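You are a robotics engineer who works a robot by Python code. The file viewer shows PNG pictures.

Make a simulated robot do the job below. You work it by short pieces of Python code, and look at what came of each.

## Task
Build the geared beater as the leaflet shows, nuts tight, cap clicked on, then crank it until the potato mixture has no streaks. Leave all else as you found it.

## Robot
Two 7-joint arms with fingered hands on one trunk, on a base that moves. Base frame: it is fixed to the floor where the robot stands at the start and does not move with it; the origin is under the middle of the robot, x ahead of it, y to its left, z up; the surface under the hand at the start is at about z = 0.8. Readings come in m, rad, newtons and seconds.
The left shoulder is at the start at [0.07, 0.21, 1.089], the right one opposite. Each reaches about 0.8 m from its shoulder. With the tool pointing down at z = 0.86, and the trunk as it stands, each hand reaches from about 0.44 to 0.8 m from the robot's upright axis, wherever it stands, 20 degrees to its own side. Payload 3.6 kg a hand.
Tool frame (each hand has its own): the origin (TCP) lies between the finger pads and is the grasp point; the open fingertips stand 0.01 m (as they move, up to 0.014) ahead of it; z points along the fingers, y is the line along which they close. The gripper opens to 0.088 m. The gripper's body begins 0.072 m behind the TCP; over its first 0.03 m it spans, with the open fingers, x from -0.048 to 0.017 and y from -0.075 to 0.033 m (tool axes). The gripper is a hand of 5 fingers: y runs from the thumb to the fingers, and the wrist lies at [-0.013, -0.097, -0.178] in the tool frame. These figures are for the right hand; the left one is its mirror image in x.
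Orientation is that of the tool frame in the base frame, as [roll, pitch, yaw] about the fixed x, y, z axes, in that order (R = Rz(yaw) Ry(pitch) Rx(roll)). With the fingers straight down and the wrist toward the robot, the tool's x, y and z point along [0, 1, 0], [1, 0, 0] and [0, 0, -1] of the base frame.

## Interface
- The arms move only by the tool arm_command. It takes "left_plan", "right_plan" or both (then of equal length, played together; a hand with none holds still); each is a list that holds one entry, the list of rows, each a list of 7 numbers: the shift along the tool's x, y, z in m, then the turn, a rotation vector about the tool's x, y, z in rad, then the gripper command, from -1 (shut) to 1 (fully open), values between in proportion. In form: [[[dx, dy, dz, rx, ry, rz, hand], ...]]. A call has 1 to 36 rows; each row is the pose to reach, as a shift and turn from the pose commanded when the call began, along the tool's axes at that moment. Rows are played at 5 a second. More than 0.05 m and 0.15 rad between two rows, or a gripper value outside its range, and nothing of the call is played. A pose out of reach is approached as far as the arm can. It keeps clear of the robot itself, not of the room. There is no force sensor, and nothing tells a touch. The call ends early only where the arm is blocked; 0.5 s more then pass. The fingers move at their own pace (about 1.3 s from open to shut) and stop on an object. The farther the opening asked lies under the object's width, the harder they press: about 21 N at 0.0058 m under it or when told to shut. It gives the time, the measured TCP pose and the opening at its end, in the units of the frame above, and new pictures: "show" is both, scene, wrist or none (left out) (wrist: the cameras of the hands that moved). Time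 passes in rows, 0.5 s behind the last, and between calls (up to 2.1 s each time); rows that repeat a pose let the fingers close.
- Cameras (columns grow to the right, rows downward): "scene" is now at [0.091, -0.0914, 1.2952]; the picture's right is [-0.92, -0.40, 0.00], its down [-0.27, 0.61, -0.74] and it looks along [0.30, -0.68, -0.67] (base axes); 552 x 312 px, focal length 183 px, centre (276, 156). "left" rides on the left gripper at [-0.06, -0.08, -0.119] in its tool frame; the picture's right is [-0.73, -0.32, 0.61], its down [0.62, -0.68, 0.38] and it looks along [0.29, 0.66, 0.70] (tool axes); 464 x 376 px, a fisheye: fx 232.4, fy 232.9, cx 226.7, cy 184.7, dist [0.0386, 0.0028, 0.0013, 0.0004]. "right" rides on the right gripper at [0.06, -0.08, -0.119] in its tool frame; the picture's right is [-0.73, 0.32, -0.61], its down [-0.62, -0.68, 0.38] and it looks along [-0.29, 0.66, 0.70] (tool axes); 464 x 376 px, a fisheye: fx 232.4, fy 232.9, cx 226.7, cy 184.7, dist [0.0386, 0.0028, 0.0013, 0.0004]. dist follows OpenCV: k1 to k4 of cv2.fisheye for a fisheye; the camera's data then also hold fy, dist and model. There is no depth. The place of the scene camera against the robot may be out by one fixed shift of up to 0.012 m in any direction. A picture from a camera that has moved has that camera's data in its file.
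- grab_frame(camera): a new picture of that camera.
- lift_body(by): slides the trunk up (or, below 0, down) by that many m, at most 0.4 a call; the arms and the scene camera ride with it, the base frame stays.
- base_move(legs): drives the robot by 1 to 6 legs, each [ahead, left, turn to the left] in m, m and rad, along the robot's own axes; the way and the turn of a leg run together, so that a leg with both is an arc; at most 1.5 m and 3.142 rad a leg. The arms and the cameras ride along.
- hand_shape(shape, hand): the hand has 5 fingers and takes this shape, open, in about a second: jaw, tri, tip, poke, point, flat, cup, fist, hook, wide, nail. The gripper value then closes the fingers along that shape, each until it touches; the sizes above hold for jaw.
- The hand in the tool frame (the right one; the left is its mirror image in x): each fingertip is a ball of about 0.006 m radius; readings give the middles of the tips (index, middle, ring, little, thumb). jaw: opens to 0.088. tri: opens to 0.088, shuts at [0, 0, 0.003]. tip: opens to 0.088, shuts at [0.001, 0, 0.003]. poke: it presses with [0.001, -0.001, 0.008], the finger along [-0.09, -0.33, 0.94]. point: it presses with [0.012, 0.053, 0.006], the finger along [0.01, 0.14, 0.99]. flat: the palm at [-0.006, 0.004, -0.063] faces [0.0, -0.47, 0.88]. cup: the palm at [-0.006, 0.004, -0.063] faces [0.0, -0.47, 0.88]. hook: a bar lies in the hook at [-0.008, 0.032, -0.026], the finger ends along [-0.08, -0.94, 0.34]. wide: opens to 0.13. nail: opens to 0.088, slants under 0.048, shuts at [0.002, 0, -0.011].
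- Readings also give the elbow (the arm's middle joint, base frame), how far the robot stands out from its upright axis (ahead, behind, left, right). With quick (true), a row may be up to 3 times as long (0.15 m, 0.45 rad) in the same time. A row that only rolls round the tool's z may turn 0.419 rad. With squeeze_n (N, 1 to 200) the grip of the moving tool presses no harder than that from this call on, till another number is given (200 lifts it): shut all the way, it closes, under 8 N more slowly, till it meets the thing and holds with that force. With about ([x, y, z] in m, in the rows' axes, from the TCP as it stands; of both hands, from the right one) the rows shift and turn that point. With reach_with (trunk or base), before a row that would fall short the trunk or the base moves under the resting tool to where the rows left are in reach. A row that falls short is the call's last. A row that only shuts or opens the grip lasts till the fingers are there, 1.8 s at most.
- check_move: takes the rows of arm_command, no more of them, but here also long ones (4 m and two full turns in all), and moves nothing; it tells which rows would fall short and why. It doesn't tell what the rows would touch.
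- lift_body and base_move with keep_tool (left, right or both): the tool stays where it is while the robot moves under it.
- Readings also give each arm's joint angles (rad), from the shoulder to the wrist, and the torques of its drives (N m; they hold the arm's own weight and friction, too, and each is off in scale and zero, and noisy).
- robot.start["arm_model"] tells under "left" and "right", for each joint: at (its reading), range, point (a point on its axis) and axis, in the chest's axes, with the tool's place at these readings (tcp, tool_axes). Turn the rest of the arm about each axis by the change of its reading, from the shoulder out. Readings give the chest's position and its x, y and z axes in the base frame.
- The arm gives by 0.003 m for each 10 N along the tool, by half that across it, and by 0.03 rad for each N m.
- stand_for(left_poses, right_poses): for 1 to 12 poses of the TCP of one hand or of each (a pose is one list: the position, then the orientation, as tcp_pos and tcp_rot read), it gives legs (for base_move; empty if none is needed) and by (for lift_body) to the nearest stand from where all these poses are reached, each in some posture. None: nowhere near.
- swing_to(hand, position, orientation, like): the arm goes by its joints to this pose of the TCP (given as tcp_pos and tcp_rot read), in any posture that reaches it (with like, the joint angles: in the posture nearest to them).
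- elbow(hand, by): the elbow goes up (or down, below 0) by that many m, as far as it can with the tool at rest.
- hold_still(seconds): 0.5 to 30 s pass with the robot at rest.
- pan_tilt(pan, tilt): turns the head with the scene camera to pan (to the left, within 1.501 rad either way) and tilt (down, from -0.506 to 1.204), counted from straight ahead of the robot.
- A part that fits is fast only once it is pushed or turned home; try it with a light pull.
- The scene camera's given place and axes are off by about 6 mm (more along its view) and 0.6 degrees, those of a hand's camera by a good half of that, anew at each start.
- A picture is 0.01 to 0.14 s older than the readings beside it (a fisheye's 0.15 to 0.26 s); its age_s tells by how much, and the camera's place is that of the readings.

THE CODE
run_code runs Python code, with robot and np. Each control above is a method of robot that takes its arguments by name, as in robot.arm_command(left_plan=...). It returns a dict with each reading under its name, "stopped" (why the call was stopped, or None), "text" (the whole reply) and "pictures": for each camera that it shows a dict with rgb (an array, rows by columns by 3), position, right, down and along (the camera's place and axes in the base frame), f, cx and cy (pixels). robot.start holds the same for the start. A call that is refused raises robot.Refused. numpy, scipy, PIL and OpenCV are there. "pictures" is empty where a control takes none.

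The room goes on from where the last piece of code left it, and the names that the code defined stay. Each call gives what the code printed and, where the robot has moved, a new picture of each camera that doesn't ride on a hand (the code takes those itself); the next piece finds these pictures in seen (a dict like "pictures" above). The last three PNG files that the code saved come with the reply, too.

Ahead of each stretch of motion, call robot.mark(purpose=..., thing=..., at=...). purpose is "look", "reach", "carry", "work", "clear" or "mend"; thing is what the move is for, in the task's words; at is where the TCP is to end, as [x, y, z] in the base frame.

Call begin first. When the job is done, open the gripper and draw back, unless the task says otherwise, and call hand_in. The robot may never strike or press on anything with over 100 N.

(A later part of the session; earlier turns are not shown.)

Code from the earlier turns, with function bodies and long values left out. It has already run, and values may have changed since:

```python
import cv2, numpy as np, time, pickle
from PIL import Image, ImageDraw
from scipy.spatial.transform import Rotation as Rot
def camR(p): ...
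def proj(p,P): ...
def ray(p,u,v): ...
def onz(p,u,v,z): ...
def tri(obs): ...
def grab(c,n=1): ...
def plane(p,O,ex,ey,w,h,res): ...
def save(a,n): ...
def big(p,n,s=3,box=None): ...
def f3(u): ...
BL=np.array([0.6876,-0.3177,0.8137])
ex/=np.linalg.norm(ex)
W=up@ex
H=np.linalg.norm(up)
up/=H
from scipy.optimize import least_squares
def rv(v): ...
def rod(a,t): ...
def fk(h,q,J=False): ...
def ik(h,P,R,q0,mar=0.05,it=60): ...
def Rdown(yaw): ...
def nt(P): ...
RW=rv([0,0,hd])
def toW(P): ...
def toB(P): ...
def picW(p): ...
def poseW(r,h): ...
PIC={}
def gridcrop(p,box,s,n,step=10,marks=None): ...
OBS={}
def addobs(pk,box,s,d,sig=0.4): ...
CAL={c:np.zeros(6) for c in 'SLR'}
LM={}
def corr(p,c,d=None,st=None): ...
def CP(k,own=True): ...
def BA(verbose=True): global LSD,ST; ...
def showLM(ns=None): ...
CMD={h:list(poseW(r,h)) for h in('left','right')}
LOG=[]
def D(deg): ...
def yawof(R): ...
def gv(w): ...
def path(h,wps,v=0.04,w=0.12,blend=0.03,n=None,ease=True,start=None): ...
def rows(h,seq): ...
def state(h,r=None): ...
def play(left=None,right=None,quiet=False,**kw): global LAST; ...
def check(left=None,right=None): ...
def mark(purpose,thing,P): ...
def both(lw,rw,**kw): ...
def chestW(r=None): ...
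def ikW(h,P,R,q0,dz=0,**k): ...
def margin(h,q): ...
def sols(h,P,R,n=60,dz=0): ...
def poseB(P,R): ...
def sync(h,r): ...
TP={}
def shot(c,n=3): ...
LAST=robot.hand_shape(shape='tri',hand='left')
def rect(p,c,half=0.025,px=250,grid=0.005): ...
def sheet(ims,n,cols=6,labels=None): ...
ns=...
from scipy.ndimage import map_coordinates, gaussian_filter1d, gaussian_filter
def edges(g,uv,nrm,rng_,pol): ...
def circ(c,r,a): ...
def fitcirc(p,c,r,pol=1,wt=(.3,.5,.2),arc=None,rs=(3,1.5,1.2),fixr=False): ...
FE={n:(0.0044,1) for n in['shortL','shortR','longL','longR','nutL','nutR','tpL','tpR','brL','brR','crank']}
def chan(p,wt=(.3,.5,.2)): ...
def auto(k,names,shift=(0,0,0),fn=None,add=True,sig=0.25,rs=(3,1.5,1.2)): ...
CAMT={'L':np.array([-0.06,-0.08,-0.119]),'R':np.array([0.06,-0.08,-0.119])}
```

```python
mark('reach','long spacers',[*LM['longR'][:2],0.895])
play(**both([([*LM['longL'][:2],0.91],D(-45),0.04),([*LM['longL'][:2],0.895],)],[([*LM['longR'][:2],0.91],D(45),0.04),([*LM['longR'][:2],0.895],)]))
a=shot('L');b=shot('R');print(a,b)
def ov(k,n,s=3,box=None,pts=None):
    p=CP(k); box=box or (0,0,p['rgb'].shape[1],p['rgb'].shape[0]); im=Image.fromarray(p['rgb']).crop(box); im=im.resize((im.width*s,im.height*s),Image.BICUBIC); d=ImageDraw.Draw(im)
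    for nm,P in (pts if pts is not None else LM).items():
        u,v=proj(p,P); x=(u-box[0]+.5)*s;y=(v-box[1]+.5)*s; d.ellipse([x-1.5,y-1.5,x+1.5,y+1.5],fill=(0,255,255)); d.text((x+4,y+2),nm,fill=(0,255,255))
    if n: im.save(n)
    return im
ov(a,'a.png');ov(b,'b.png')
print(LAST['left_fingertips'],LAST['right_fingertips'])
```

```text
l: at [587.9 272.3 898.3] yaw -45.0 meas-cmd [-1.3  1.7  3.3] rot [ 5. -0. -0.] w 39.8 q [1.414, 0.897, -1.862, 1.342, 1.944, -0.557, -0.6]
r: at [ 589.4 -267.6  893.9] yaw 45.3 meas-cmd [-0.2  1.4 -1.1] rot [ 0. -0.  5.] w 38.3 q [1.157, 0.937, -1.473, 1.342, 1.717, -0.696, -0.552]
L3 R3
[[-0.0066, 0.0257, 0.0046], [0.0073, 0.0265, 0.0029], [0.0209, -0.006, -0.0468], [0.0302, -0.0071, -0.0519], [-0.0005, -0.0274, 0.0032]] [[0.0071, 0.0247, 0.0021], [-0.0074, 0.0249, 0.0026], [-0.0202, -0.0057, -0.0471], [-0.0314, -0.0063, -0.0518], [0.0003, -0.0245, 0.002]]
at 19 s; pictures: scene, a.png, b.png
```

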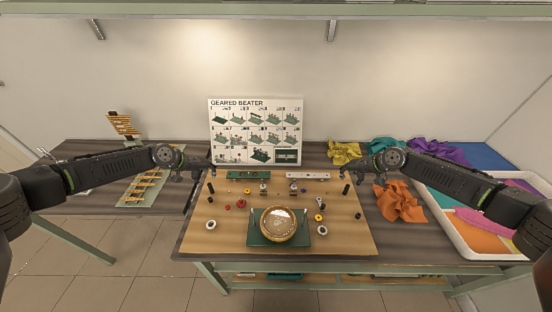

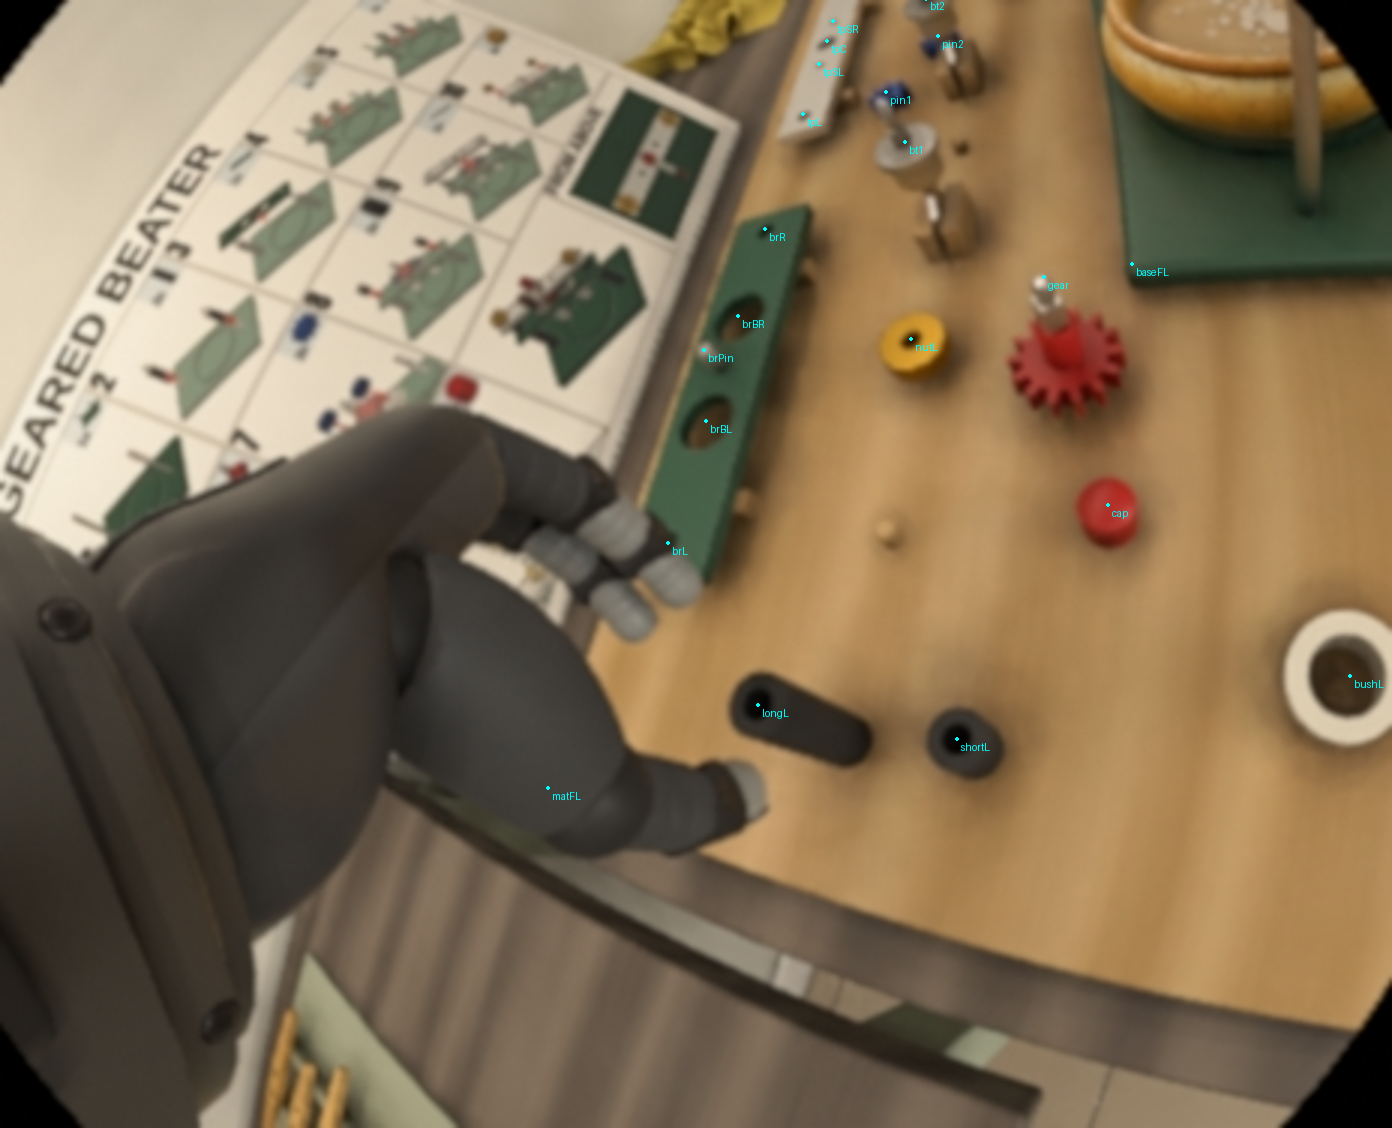

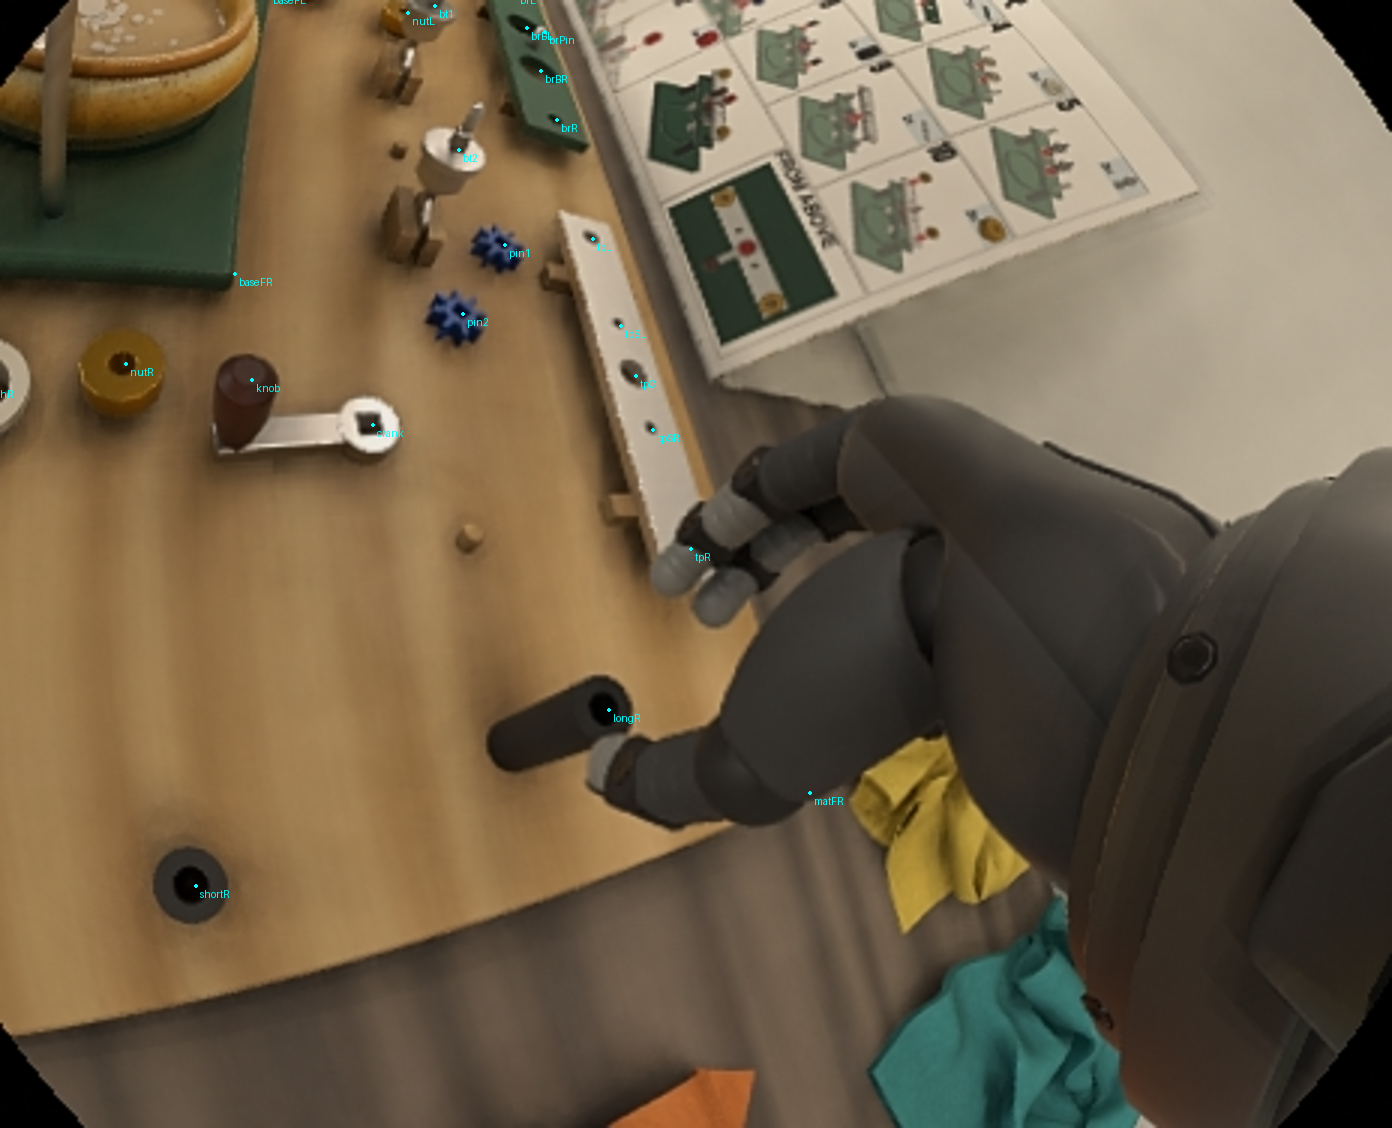

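```python
i1,l1=auto('R3',['shortR','longR','nutR','crank','pin1','pin2','bt2','tpL','tpC','tpSL','tpSR','brR','brBR'],(-.0012,.0008,0))
FE['longL']=FE['shortL']=(.0032,1)
i2,l2=auto('L3',['shortL','longL','bushL','nutL','bt1','brR','brBR','brBL','tpL','tpC'],(0,0,0))
sheet(i1+i2,'a.png',8,l1+l2)
for k in [k for k in OBS if k[1][:4] in('base','matN','matF')]: OBS[k]=OBS[k][:2]+(1.0,)
BA(); showLM(['longL','longR','postL','postR','bt1','bt2','brR','crank','nutL','nutR'])
def tipsov(k,n,box=(170,150,300,290),s=6):
    p=PIC[k]; P,R=TP[k]['meas']; q=dict(p); q['position']=CAMT[k[0]].copy(); Rc=CAMR[k[0]]; q['right'],q['down'],q['along']=Rc.T; q=corr(q,CAL[k[0]])
    im=gridcrop(p,box,s,None); d=ImageDraw.Draw(im)
    for t in TP[k]['tips'][[0,1,4]]:
        v=t-q['position']; e1=np.cross(v,[0,0,1]);e1/=np.linalg.norm(e1);e2=np.cross(v,e1);e2/=np.linalg.norm(e2)
        a=np.linspace(0,6.283,30); uv=proj(q,t+.006*(np.cos(a)[:,None]*e1+np.sin(a)[:,None]*e2))
        d.line([tuple(x) for x in (uv-box[:2]+.5)*s],fill=(255,0,0))
    return im
CAMR={c:Rot.from_matrix([TP[k]['meas'][1].T@camR(PIC[k]) for k in TP if k[0]==c]).mean().as_matrix() for c in'LR'}
sheet([tipsov('L3',None),tipsov('R3',None)],'b.png')
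for k in('L3','R3'):
    P,R=TP[k]['meas']; Pc,Rc=TP[k]['cmd']; print(k,R.T@(PIC[k]['position']-P),Rc.T@(PIC[k]['position']-Pc))
```

```text
S [-1.8  3.1  4.3 -6.7  0.3 -4.7] +- [2.4 2.7 2.  3.9 3.7 3.2]
L [-0.4  0.4  1.3 -5.5  7.1 -0.2] +- [1.6 1.3 1.6 2.1 2.7 2.2]
R [ 1.6  1.7 -3.4 -1.6  4.5 -2.7] +- [1.5 1.4 1.6 2.4 2.  2.2]
stand [-0.7946 -0.1561  0.7025]
L0 4 rms 0.20 [ 0.3 -0.1  0.2 -0.2 -0.5  0.2] []
L1 28 rms 0.38 [-0.2  0.1  0.   0.3  0.4  0.4] [('postL', [-1.2, -0.1]), ('gear', [-2.2, 0.3])]
L2 18 rms 0.21 [ 0.2 -0.1 -0.7  1.1  0.3 -0.4] []
L3 9 rms 0.06 [-0.2  0.2  0.4 -0.7 -0.2 -0.1] []
R0 25 rms 0.18 [-0.5  0.1  0.3 -0.  -0.5  0.3] []
R1 23 rms 0.22 [-0.  -0.   0.3  0.1  0.   0.9] []
R2 20 rms 0.37 [-0.2  0.1 -0.4 -0.2 -0.  -0.3] [('matNL', [1.5, 1.2])]
R3 12 rms 0.07 [ 0.6 -0.3 -0.  -0.2  0.1 -0.9] []
S0 23 rms 0.55 [ 0.2 -0.2 -0.  -1.4  0.1  0.1] [('matFR', [-3.2, -1.0])]
S1 29 rms 0.19 [-0.2 -0.  -0.2  0.7  1.6  0.1] []
longL    [589.2 270.7 867.3] [1.2 1.  2.3]
longR    [ 589.7 -269.5  867.9] [1.2 1.  2.3]
postL    [444.8  82.2 931.7] [1.1 1.  2.5]
postR    [444.  -82.2 933. ] [0.9 1.  2.1]
bt1      [583.9  60.8 864.4] [0.9 0.9 2.2]
bt2      [584.3 -59.1 864.4] [0.9 1.  2.2]
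brR      [674.   49.1 830.3] [0.9 1.  2.2]
crank    [ 557.7 -159.   821.1] [1.  1.  2.2]
nutL     [589.6 127.  825.7] [0.9 1.  2.2]
nutR     [ 476.6 -144.1  826. ] [0.9 0.9 2.2]
L3 [-0.0608 -0.0807 -0.1186] [-0.061  -0.0824 -0.1219]
R3 [ 0.0622 -0.0808 -0.1198] [ 0.063  -0.0804 -0.1187]
at 19 s; pictures: a.png, b.png
```

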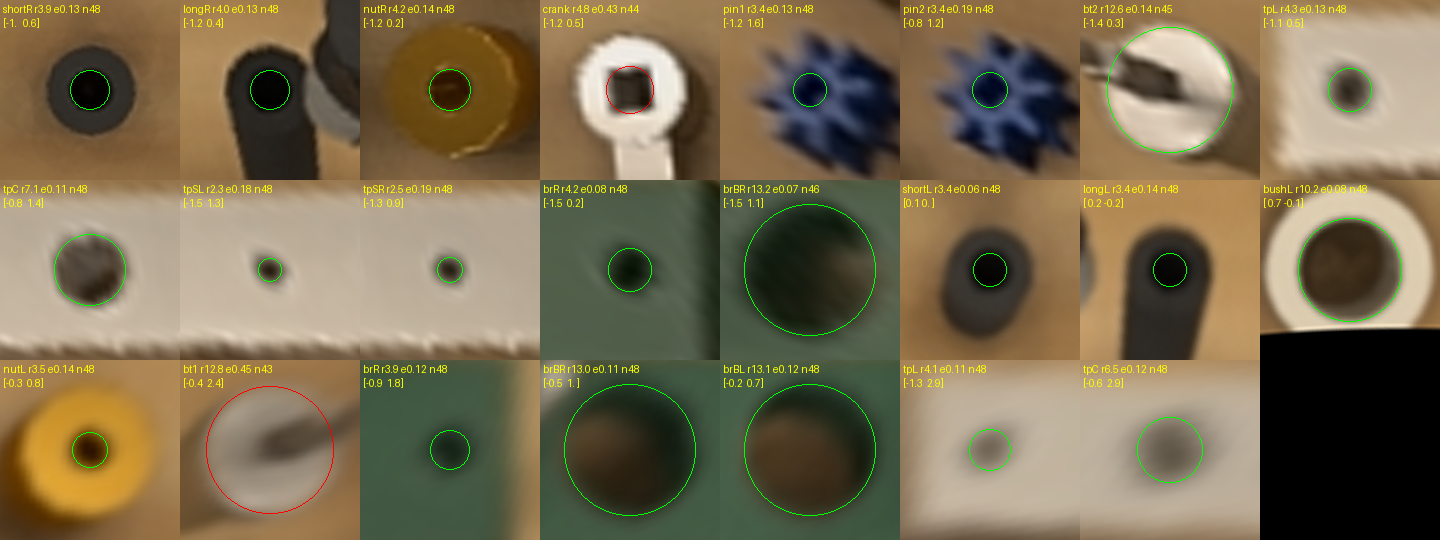

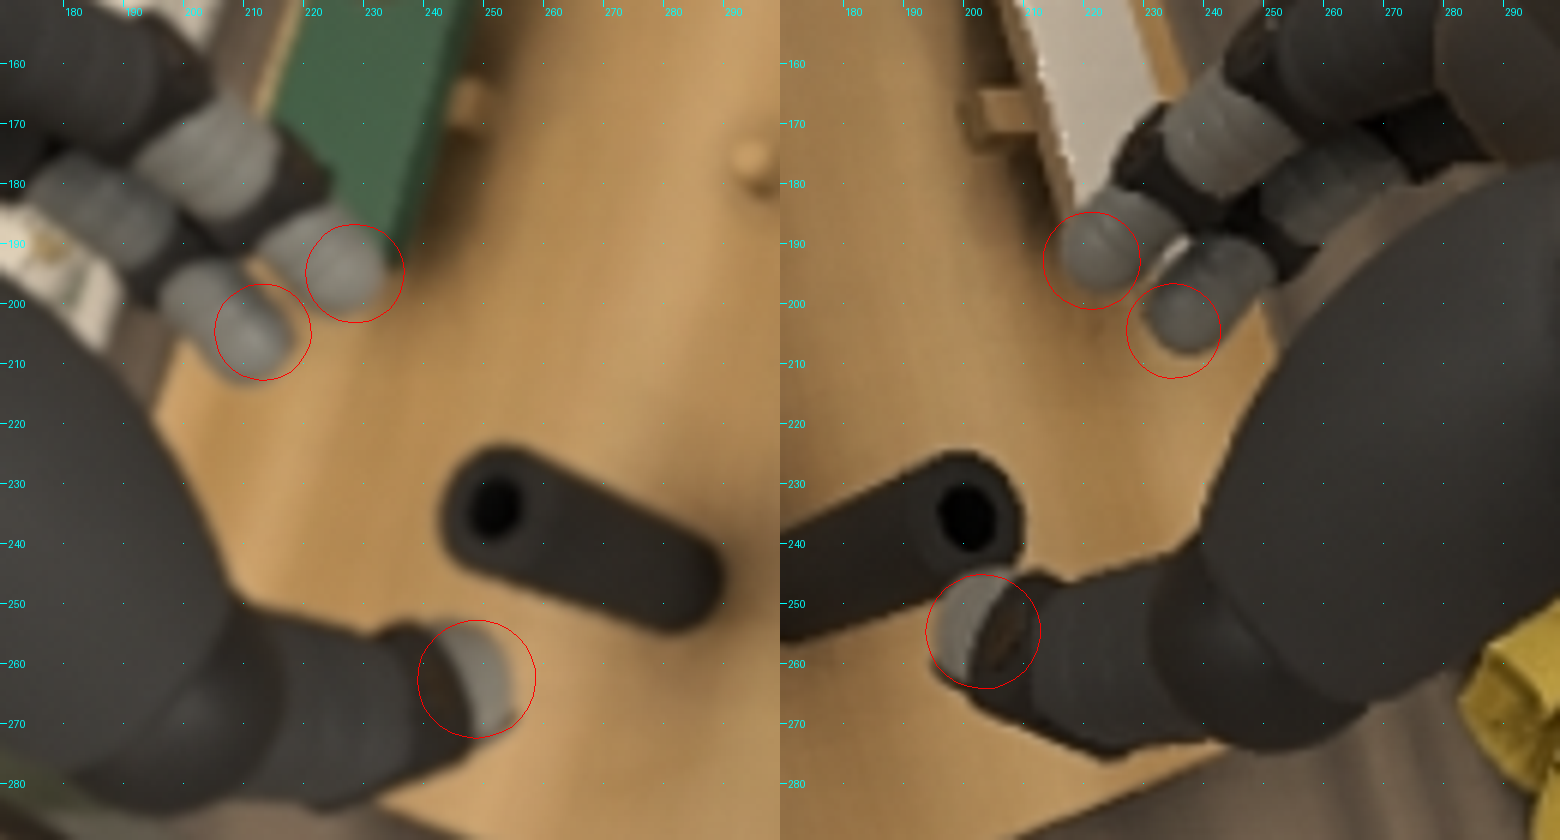

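```python
def updcam():
    for c in'LR':
        ks=[k for k in TP if k[0]==c]
        CAMT[c]=(np.sum([TP[k]['meas'][1].T@(PIC[k]['position']-TP[k]['meas'][0]) for k in ks],0)+3*np.array([0.0603*(1 if c=='R' else -1),-0.0803,-0.1194]))/(len(ks)+3)
        CAMR[c]=Rot.from_matrix([TP[k]['meas'][1].T@camR(PIC[k]) for k in ks]).mean().as_matrix()
def tcp(k,own=True):
    c=k[0]; p=CP(k,own); Rc=camR(p); R=Rc@(CAMR[c]@rv(CAL[c][3:])).T
    return p['position']-R@(CAMT[c]+CAMR[c]@CAL[c][:3]),R
HN={'L':'left','R':'right'}
def fix(k,own=True,rot=True):
    h=HN[k[0]]; P,R=tcp(k,own); print('fix',k,np.round((P-CMD[h][0])*1e3,1),np.round(Rot.from_matrix(R@CMD[h][1].T).as_rotvec()*1e3,1))
    CMD[h]=[P,R]
updcam(); print(CAMT); fix('L3');fix('R3')
gl=LM['longL']-[0,0,0.007]; gr=LM['longR']-[0,0,0.007]
mark('reach','long spacers',gr)
b=both([(gl,D(-45),0.034)],[(gr,D(45),0.034)],v=0.02)
for h in b: b[h]+=[b[h][-1][:2]+(0.0,)]
play(**b,squeeze_n=12)
a=shot('L');b=shot('R');print(a,b,LAST['left_fingertips'],LAST['right_fingertips'])
sheet([tipsov(a,None,(190,160,320,290)),tipsov(b,None,(140,160,270,290))],'b.png')
```

```text
{'L': array([-0.0606, -0.0807, -0.1195]), 'R': array([ 0.0609, -0.0803, -0.1198])}
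fix L3 [-1.5  1.3  2.9] [ 3.7 -1.1 -2.2]
fix R3 [-0.8  1.6 -1. ] [ 1.3 -1.1  4. ]
l: at [587.9 269.9 860.7] yaw -45.0 meas-cmd [-1.2 -0.7  0.4] rot [-5. -0.  1.] w 8.6 q [1.304, 0.853, -1.812, 1.255, 1.984, -0.52, -0.691]
r: at [ 590.2 -269.1  860.8] yaw 44.6 meas-cmd [ 0.5  0.5 -0.1] rot [ 2. -2. -6.] w 10.0 q [1.089, 0.895, -1.457, 1.264, 1.738, -0.651, -0.618]
L4 R4 [[-0.007, 0.007, 0.0037], [0.0077, 0.009, 0.0032], [0.0206, -0.0049, -0.0534], [0.0308, -0.0047, -0.0585], [-0.0009, -0.0138, 0.0028]] [[0.0073, 0.0096, 0.0031], [-0.0064, 0.0099, 0.0033], [-0.0214, -0.0051, -0.0546], [-0.0307, -0.0048, -0.0589], [0.0003, -0.0128, 0.0025]]
at 23 s; pictures: scene, b.png
```

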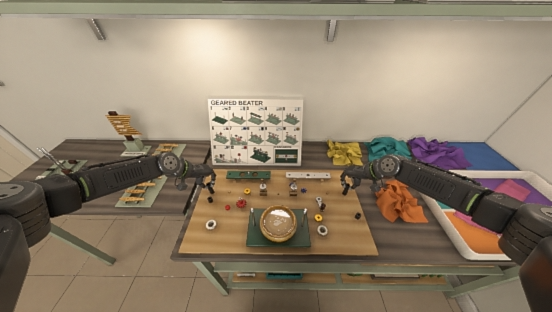

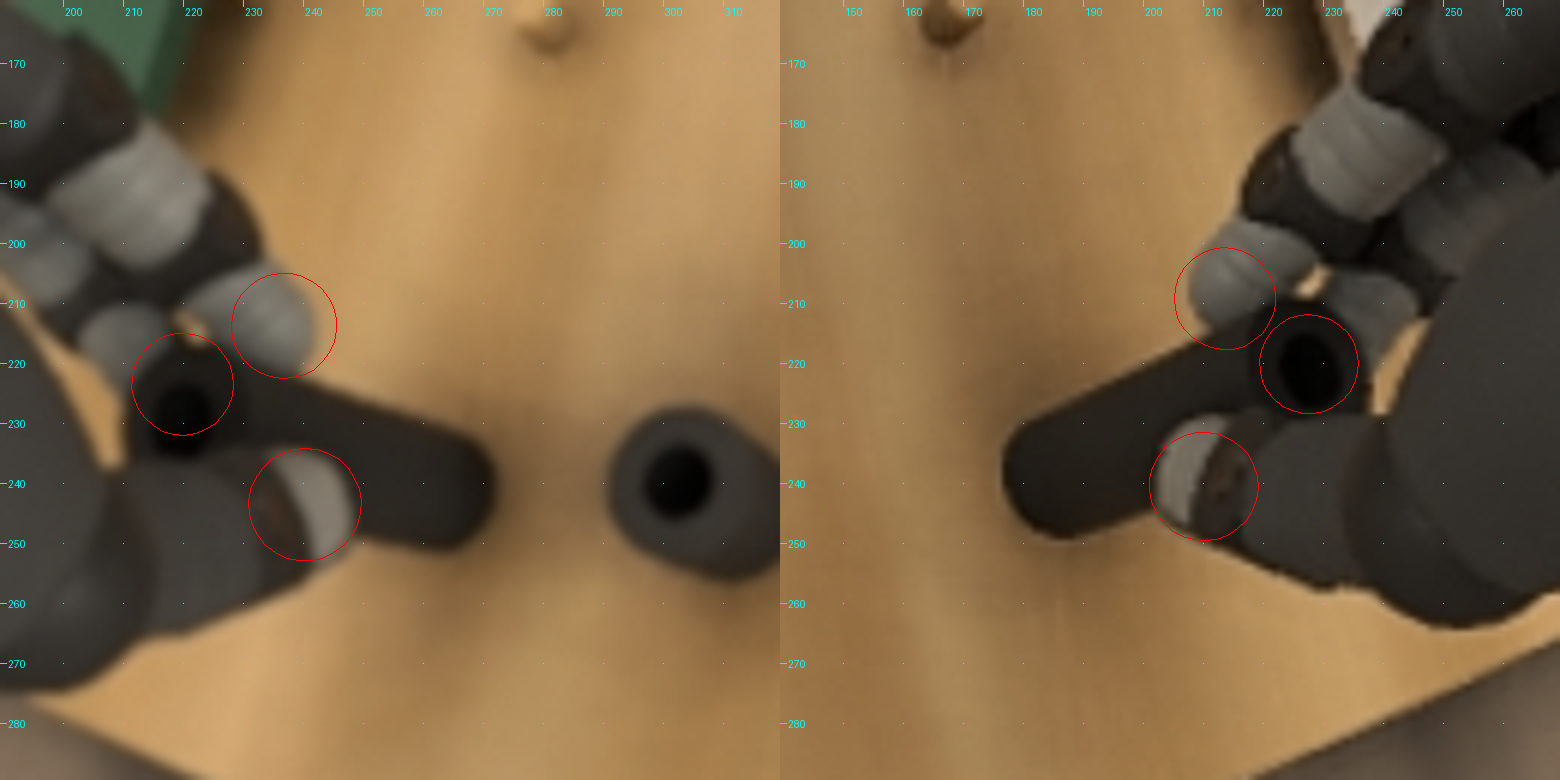

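```python
mark('carry','long spacers',[0.444,-0.082,0.997])
b=both([(CMD['left'][0]+[0,0,0.05],),([0.52,0.17,0.997],D(-58)),([0.4448,0.0822,0.997],D(-65))],[(CMD['right'][0]+[0,0,0.05],),([0.52,-0.17,0.997],D(58)),([0.444,-0.0822,0.997],D(65))],v=0.03)
play(**b)
a=shot('L');b=shot('R');print(a,b,LAST['left_fingertips'],LAST['right_fingertips'])
ov(a,'a.png');ov(b,'b.png')
```

```text
l: at [445.9  81.4 995.6] yaw -64.6 meas-cmd [ 1.1 -0.8 -1.4] rot [-2. -4.  7.] w 8.0 q [1.745, 0.831, -1.998, 2.075, 1.433, -0.609, 0.148]
r: at [443.5 -80.7 998.4] yaw 64.6 meas-cmd [-0.5  1.5  1.4] rot [-2. -1. -6.] w 10.1 q [1.349, 0.922, -1.52, 2.103, 1.337, -0.887, 0.082]
L5 R5 [[-0.0069, 0.006, 0.0026], [0.0077, 0.009, 0.0032], [0.0208, -0.004, -0.0556], [0.0308, -0.0047, -0.0585], [0.0001, -0.014, 0.0025]] [[0.0071, 0.0081, 0.0032], [-0.0064, 0.0099, 0.0033], [-0.0217, -0.0046, -0.0546], [-0.0307, -0.0048, -0.0589], [0.0001, -0.014, 0.0024]]
at 26 s; pictures: scene, a.png, b.png
```

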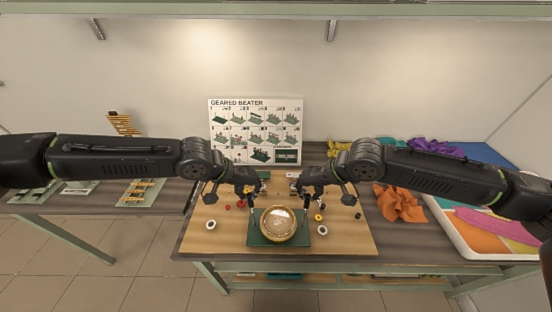

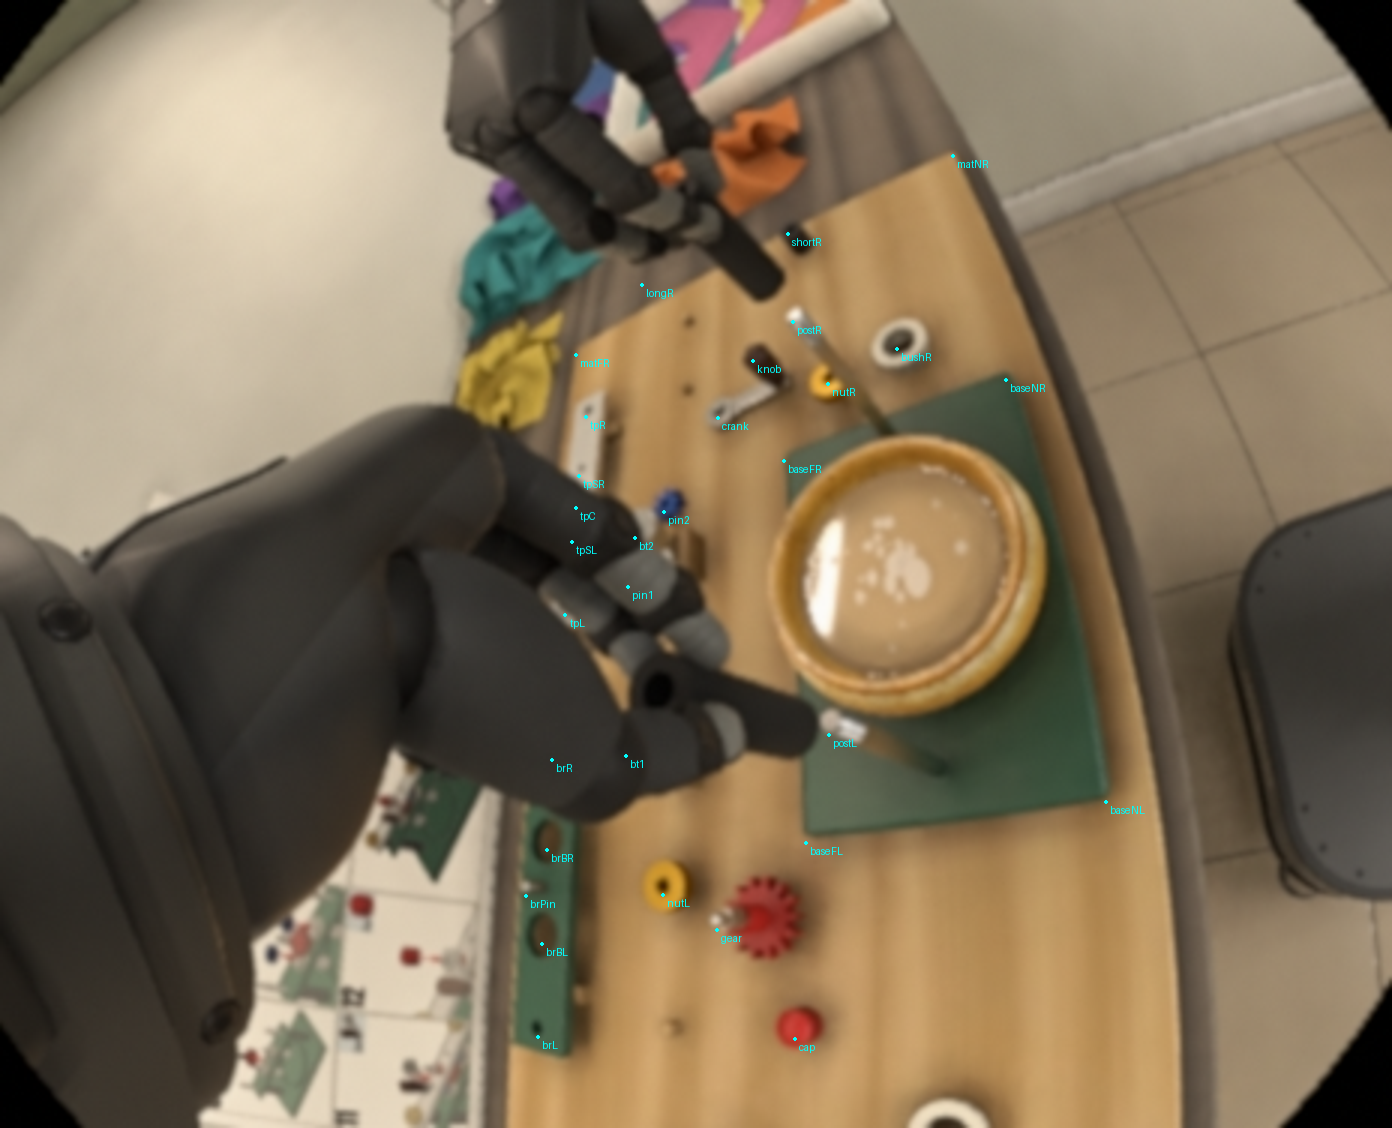

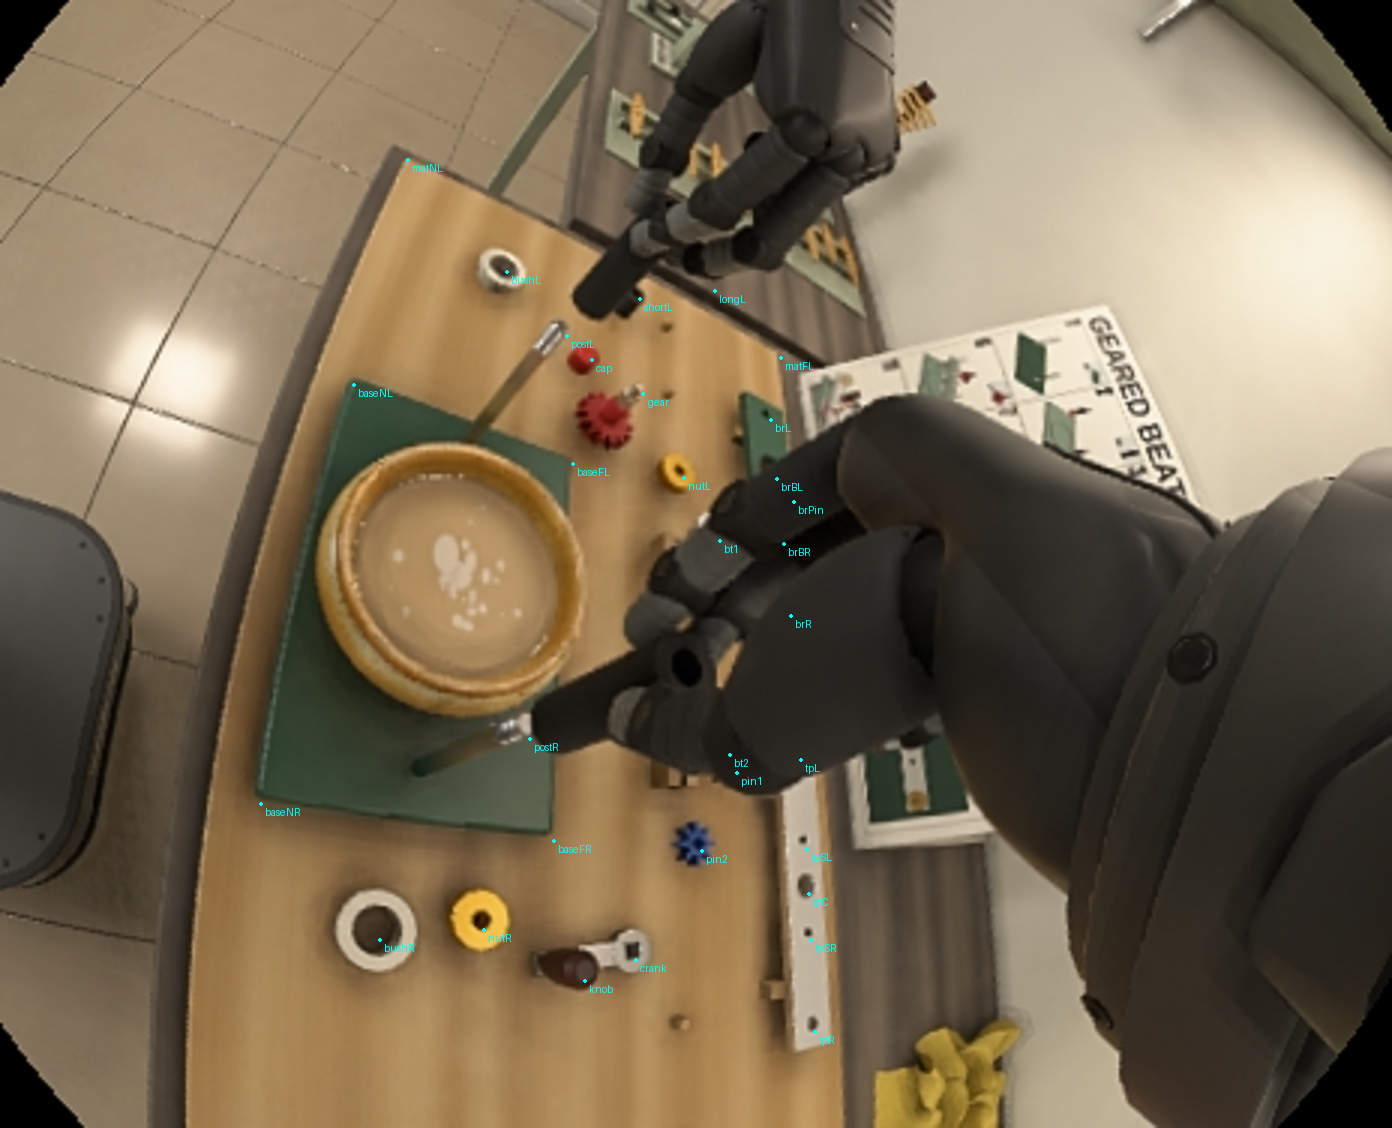

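```python
for k in('L5','R5'):
    p=picW(grab(HN[k[0]],3)); print(k,PIC[k]['position'],p['position'],p['age_s'],abs(p['rgb'].astype(float)-PIC[k]['rgb']).mean()); PIC[k]=p
ov('L5','a.png',5,(150,50,400,376));ov('R5','b.png',5,(80,50,330,376))
print([l['r']['t'] for l in LOG])
```

```text
L5 [0.3579 0.1285 1.1147] [0.3579 0.1285 1.1147] 0.226 4.973293439716312
R5 [ 0.3556 -0.1247  1.1167] [ 0.3556 -0.1247  1.1167] 0.201 1.2844617418684274
[17.3, 19.1, 23.1, 26.0]
at 26 s; pictures: a.png, b.png
```

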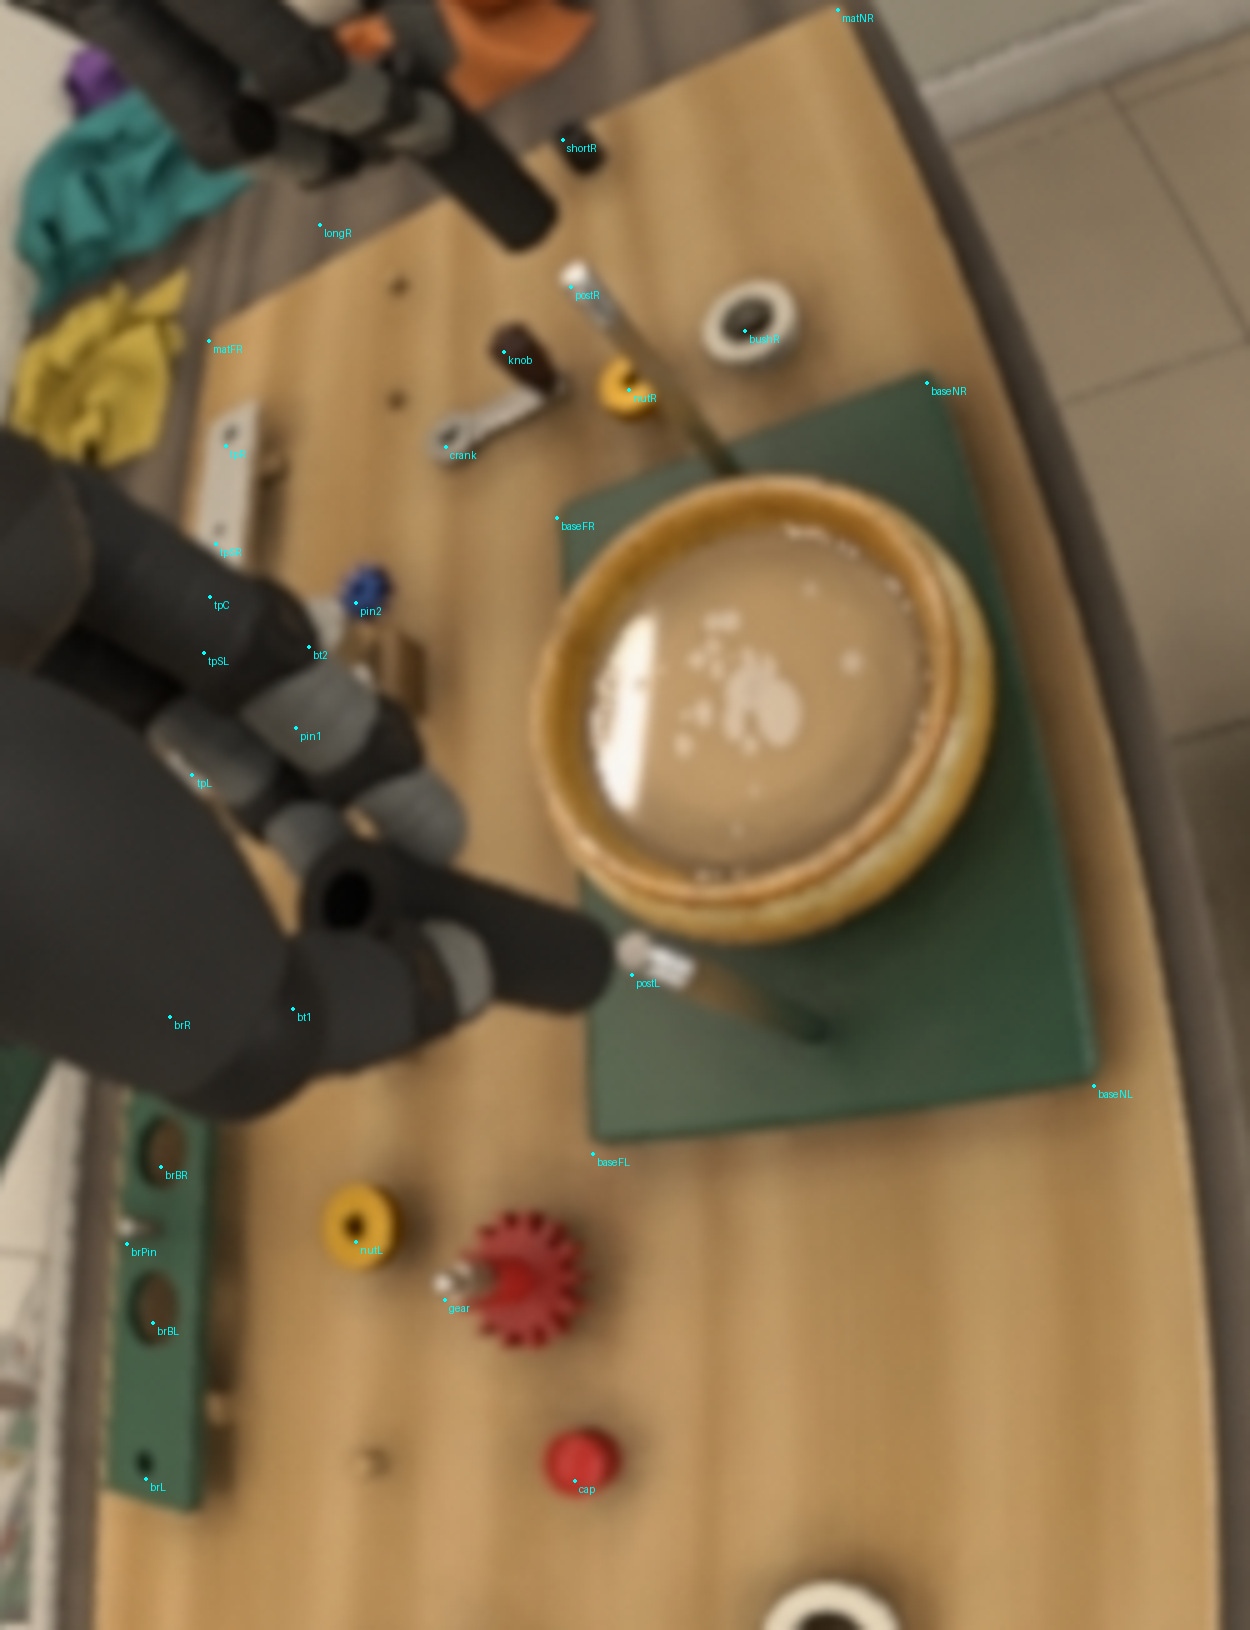

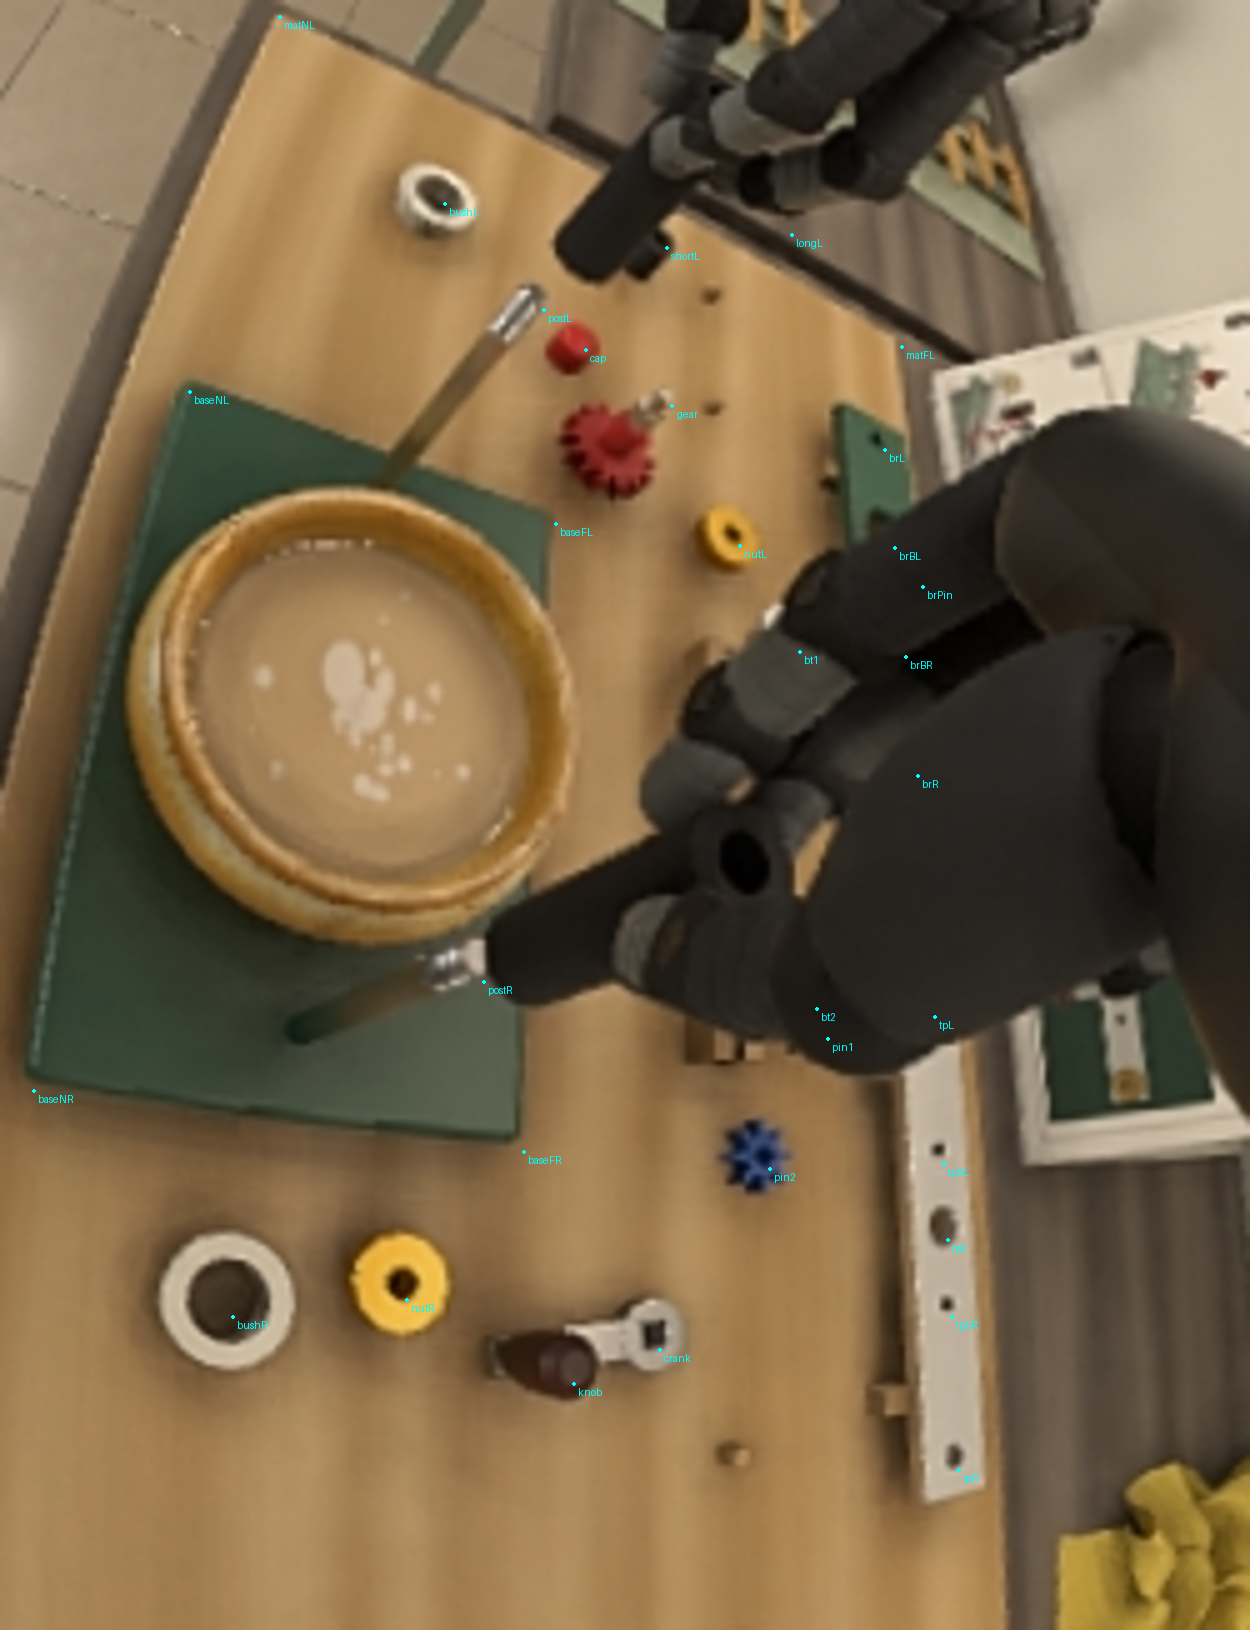

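```python
LAST=robot.hold_still(seconds=0.5); print(LAST['t']); print(state('left'));print(state('right'))
a=shot('L');b=shot('R')
for k,k0 in((a,'L5'),(b,'R5')):
    g0=chan(PIC[k0]).astype(np.float32);g1=chan(PIC[k]).astype(np.float32)
    sl=(slice(130,300),slice(265,380)) if k[0]=='L' else (slice(130,300),slice(80,190))
    print(k,PIC[k]['position'],PIC[k0]['position'],cv2.phaseCorrelate(g0[sl],g1[sl],cv2.createHanningWindow(g0[sl].shape[::-1],cv2.CV_32F)))
```

```text
26.5
l: at [445.9  81.4 995.6] yaw -64.7 meas-cmd [ 1.1 -0.8 -1.4] rot [-3. -2.  5.] w 8.0 q [1.744, 0.831, -1.997, 2.075, 1.435, -0.607, 0.145]
r: at [443.6 -80.5 998.4] yaw 64.6 meas-cmd [-0.4  1.7  1.4] rot [-2. -0. -6.] w 10.2 q [1.349, 0.922, -1.52, 2.103, 1.339, -0.887, 0.08]
L6 [0.3581 0.1287 1.1147] [0.3579 0.1285 1.1147] ((-1.784946186923996, 3.446082654319298), 0.9411723762088352)
R6 [ 0.3557 -0.1247  1.1167] [ 0.3556 -0.1247  1.1167] ((1.230519478225652, 2.6016109140108057), 1.01951752865756)
at 26 s; pictures: scene
```

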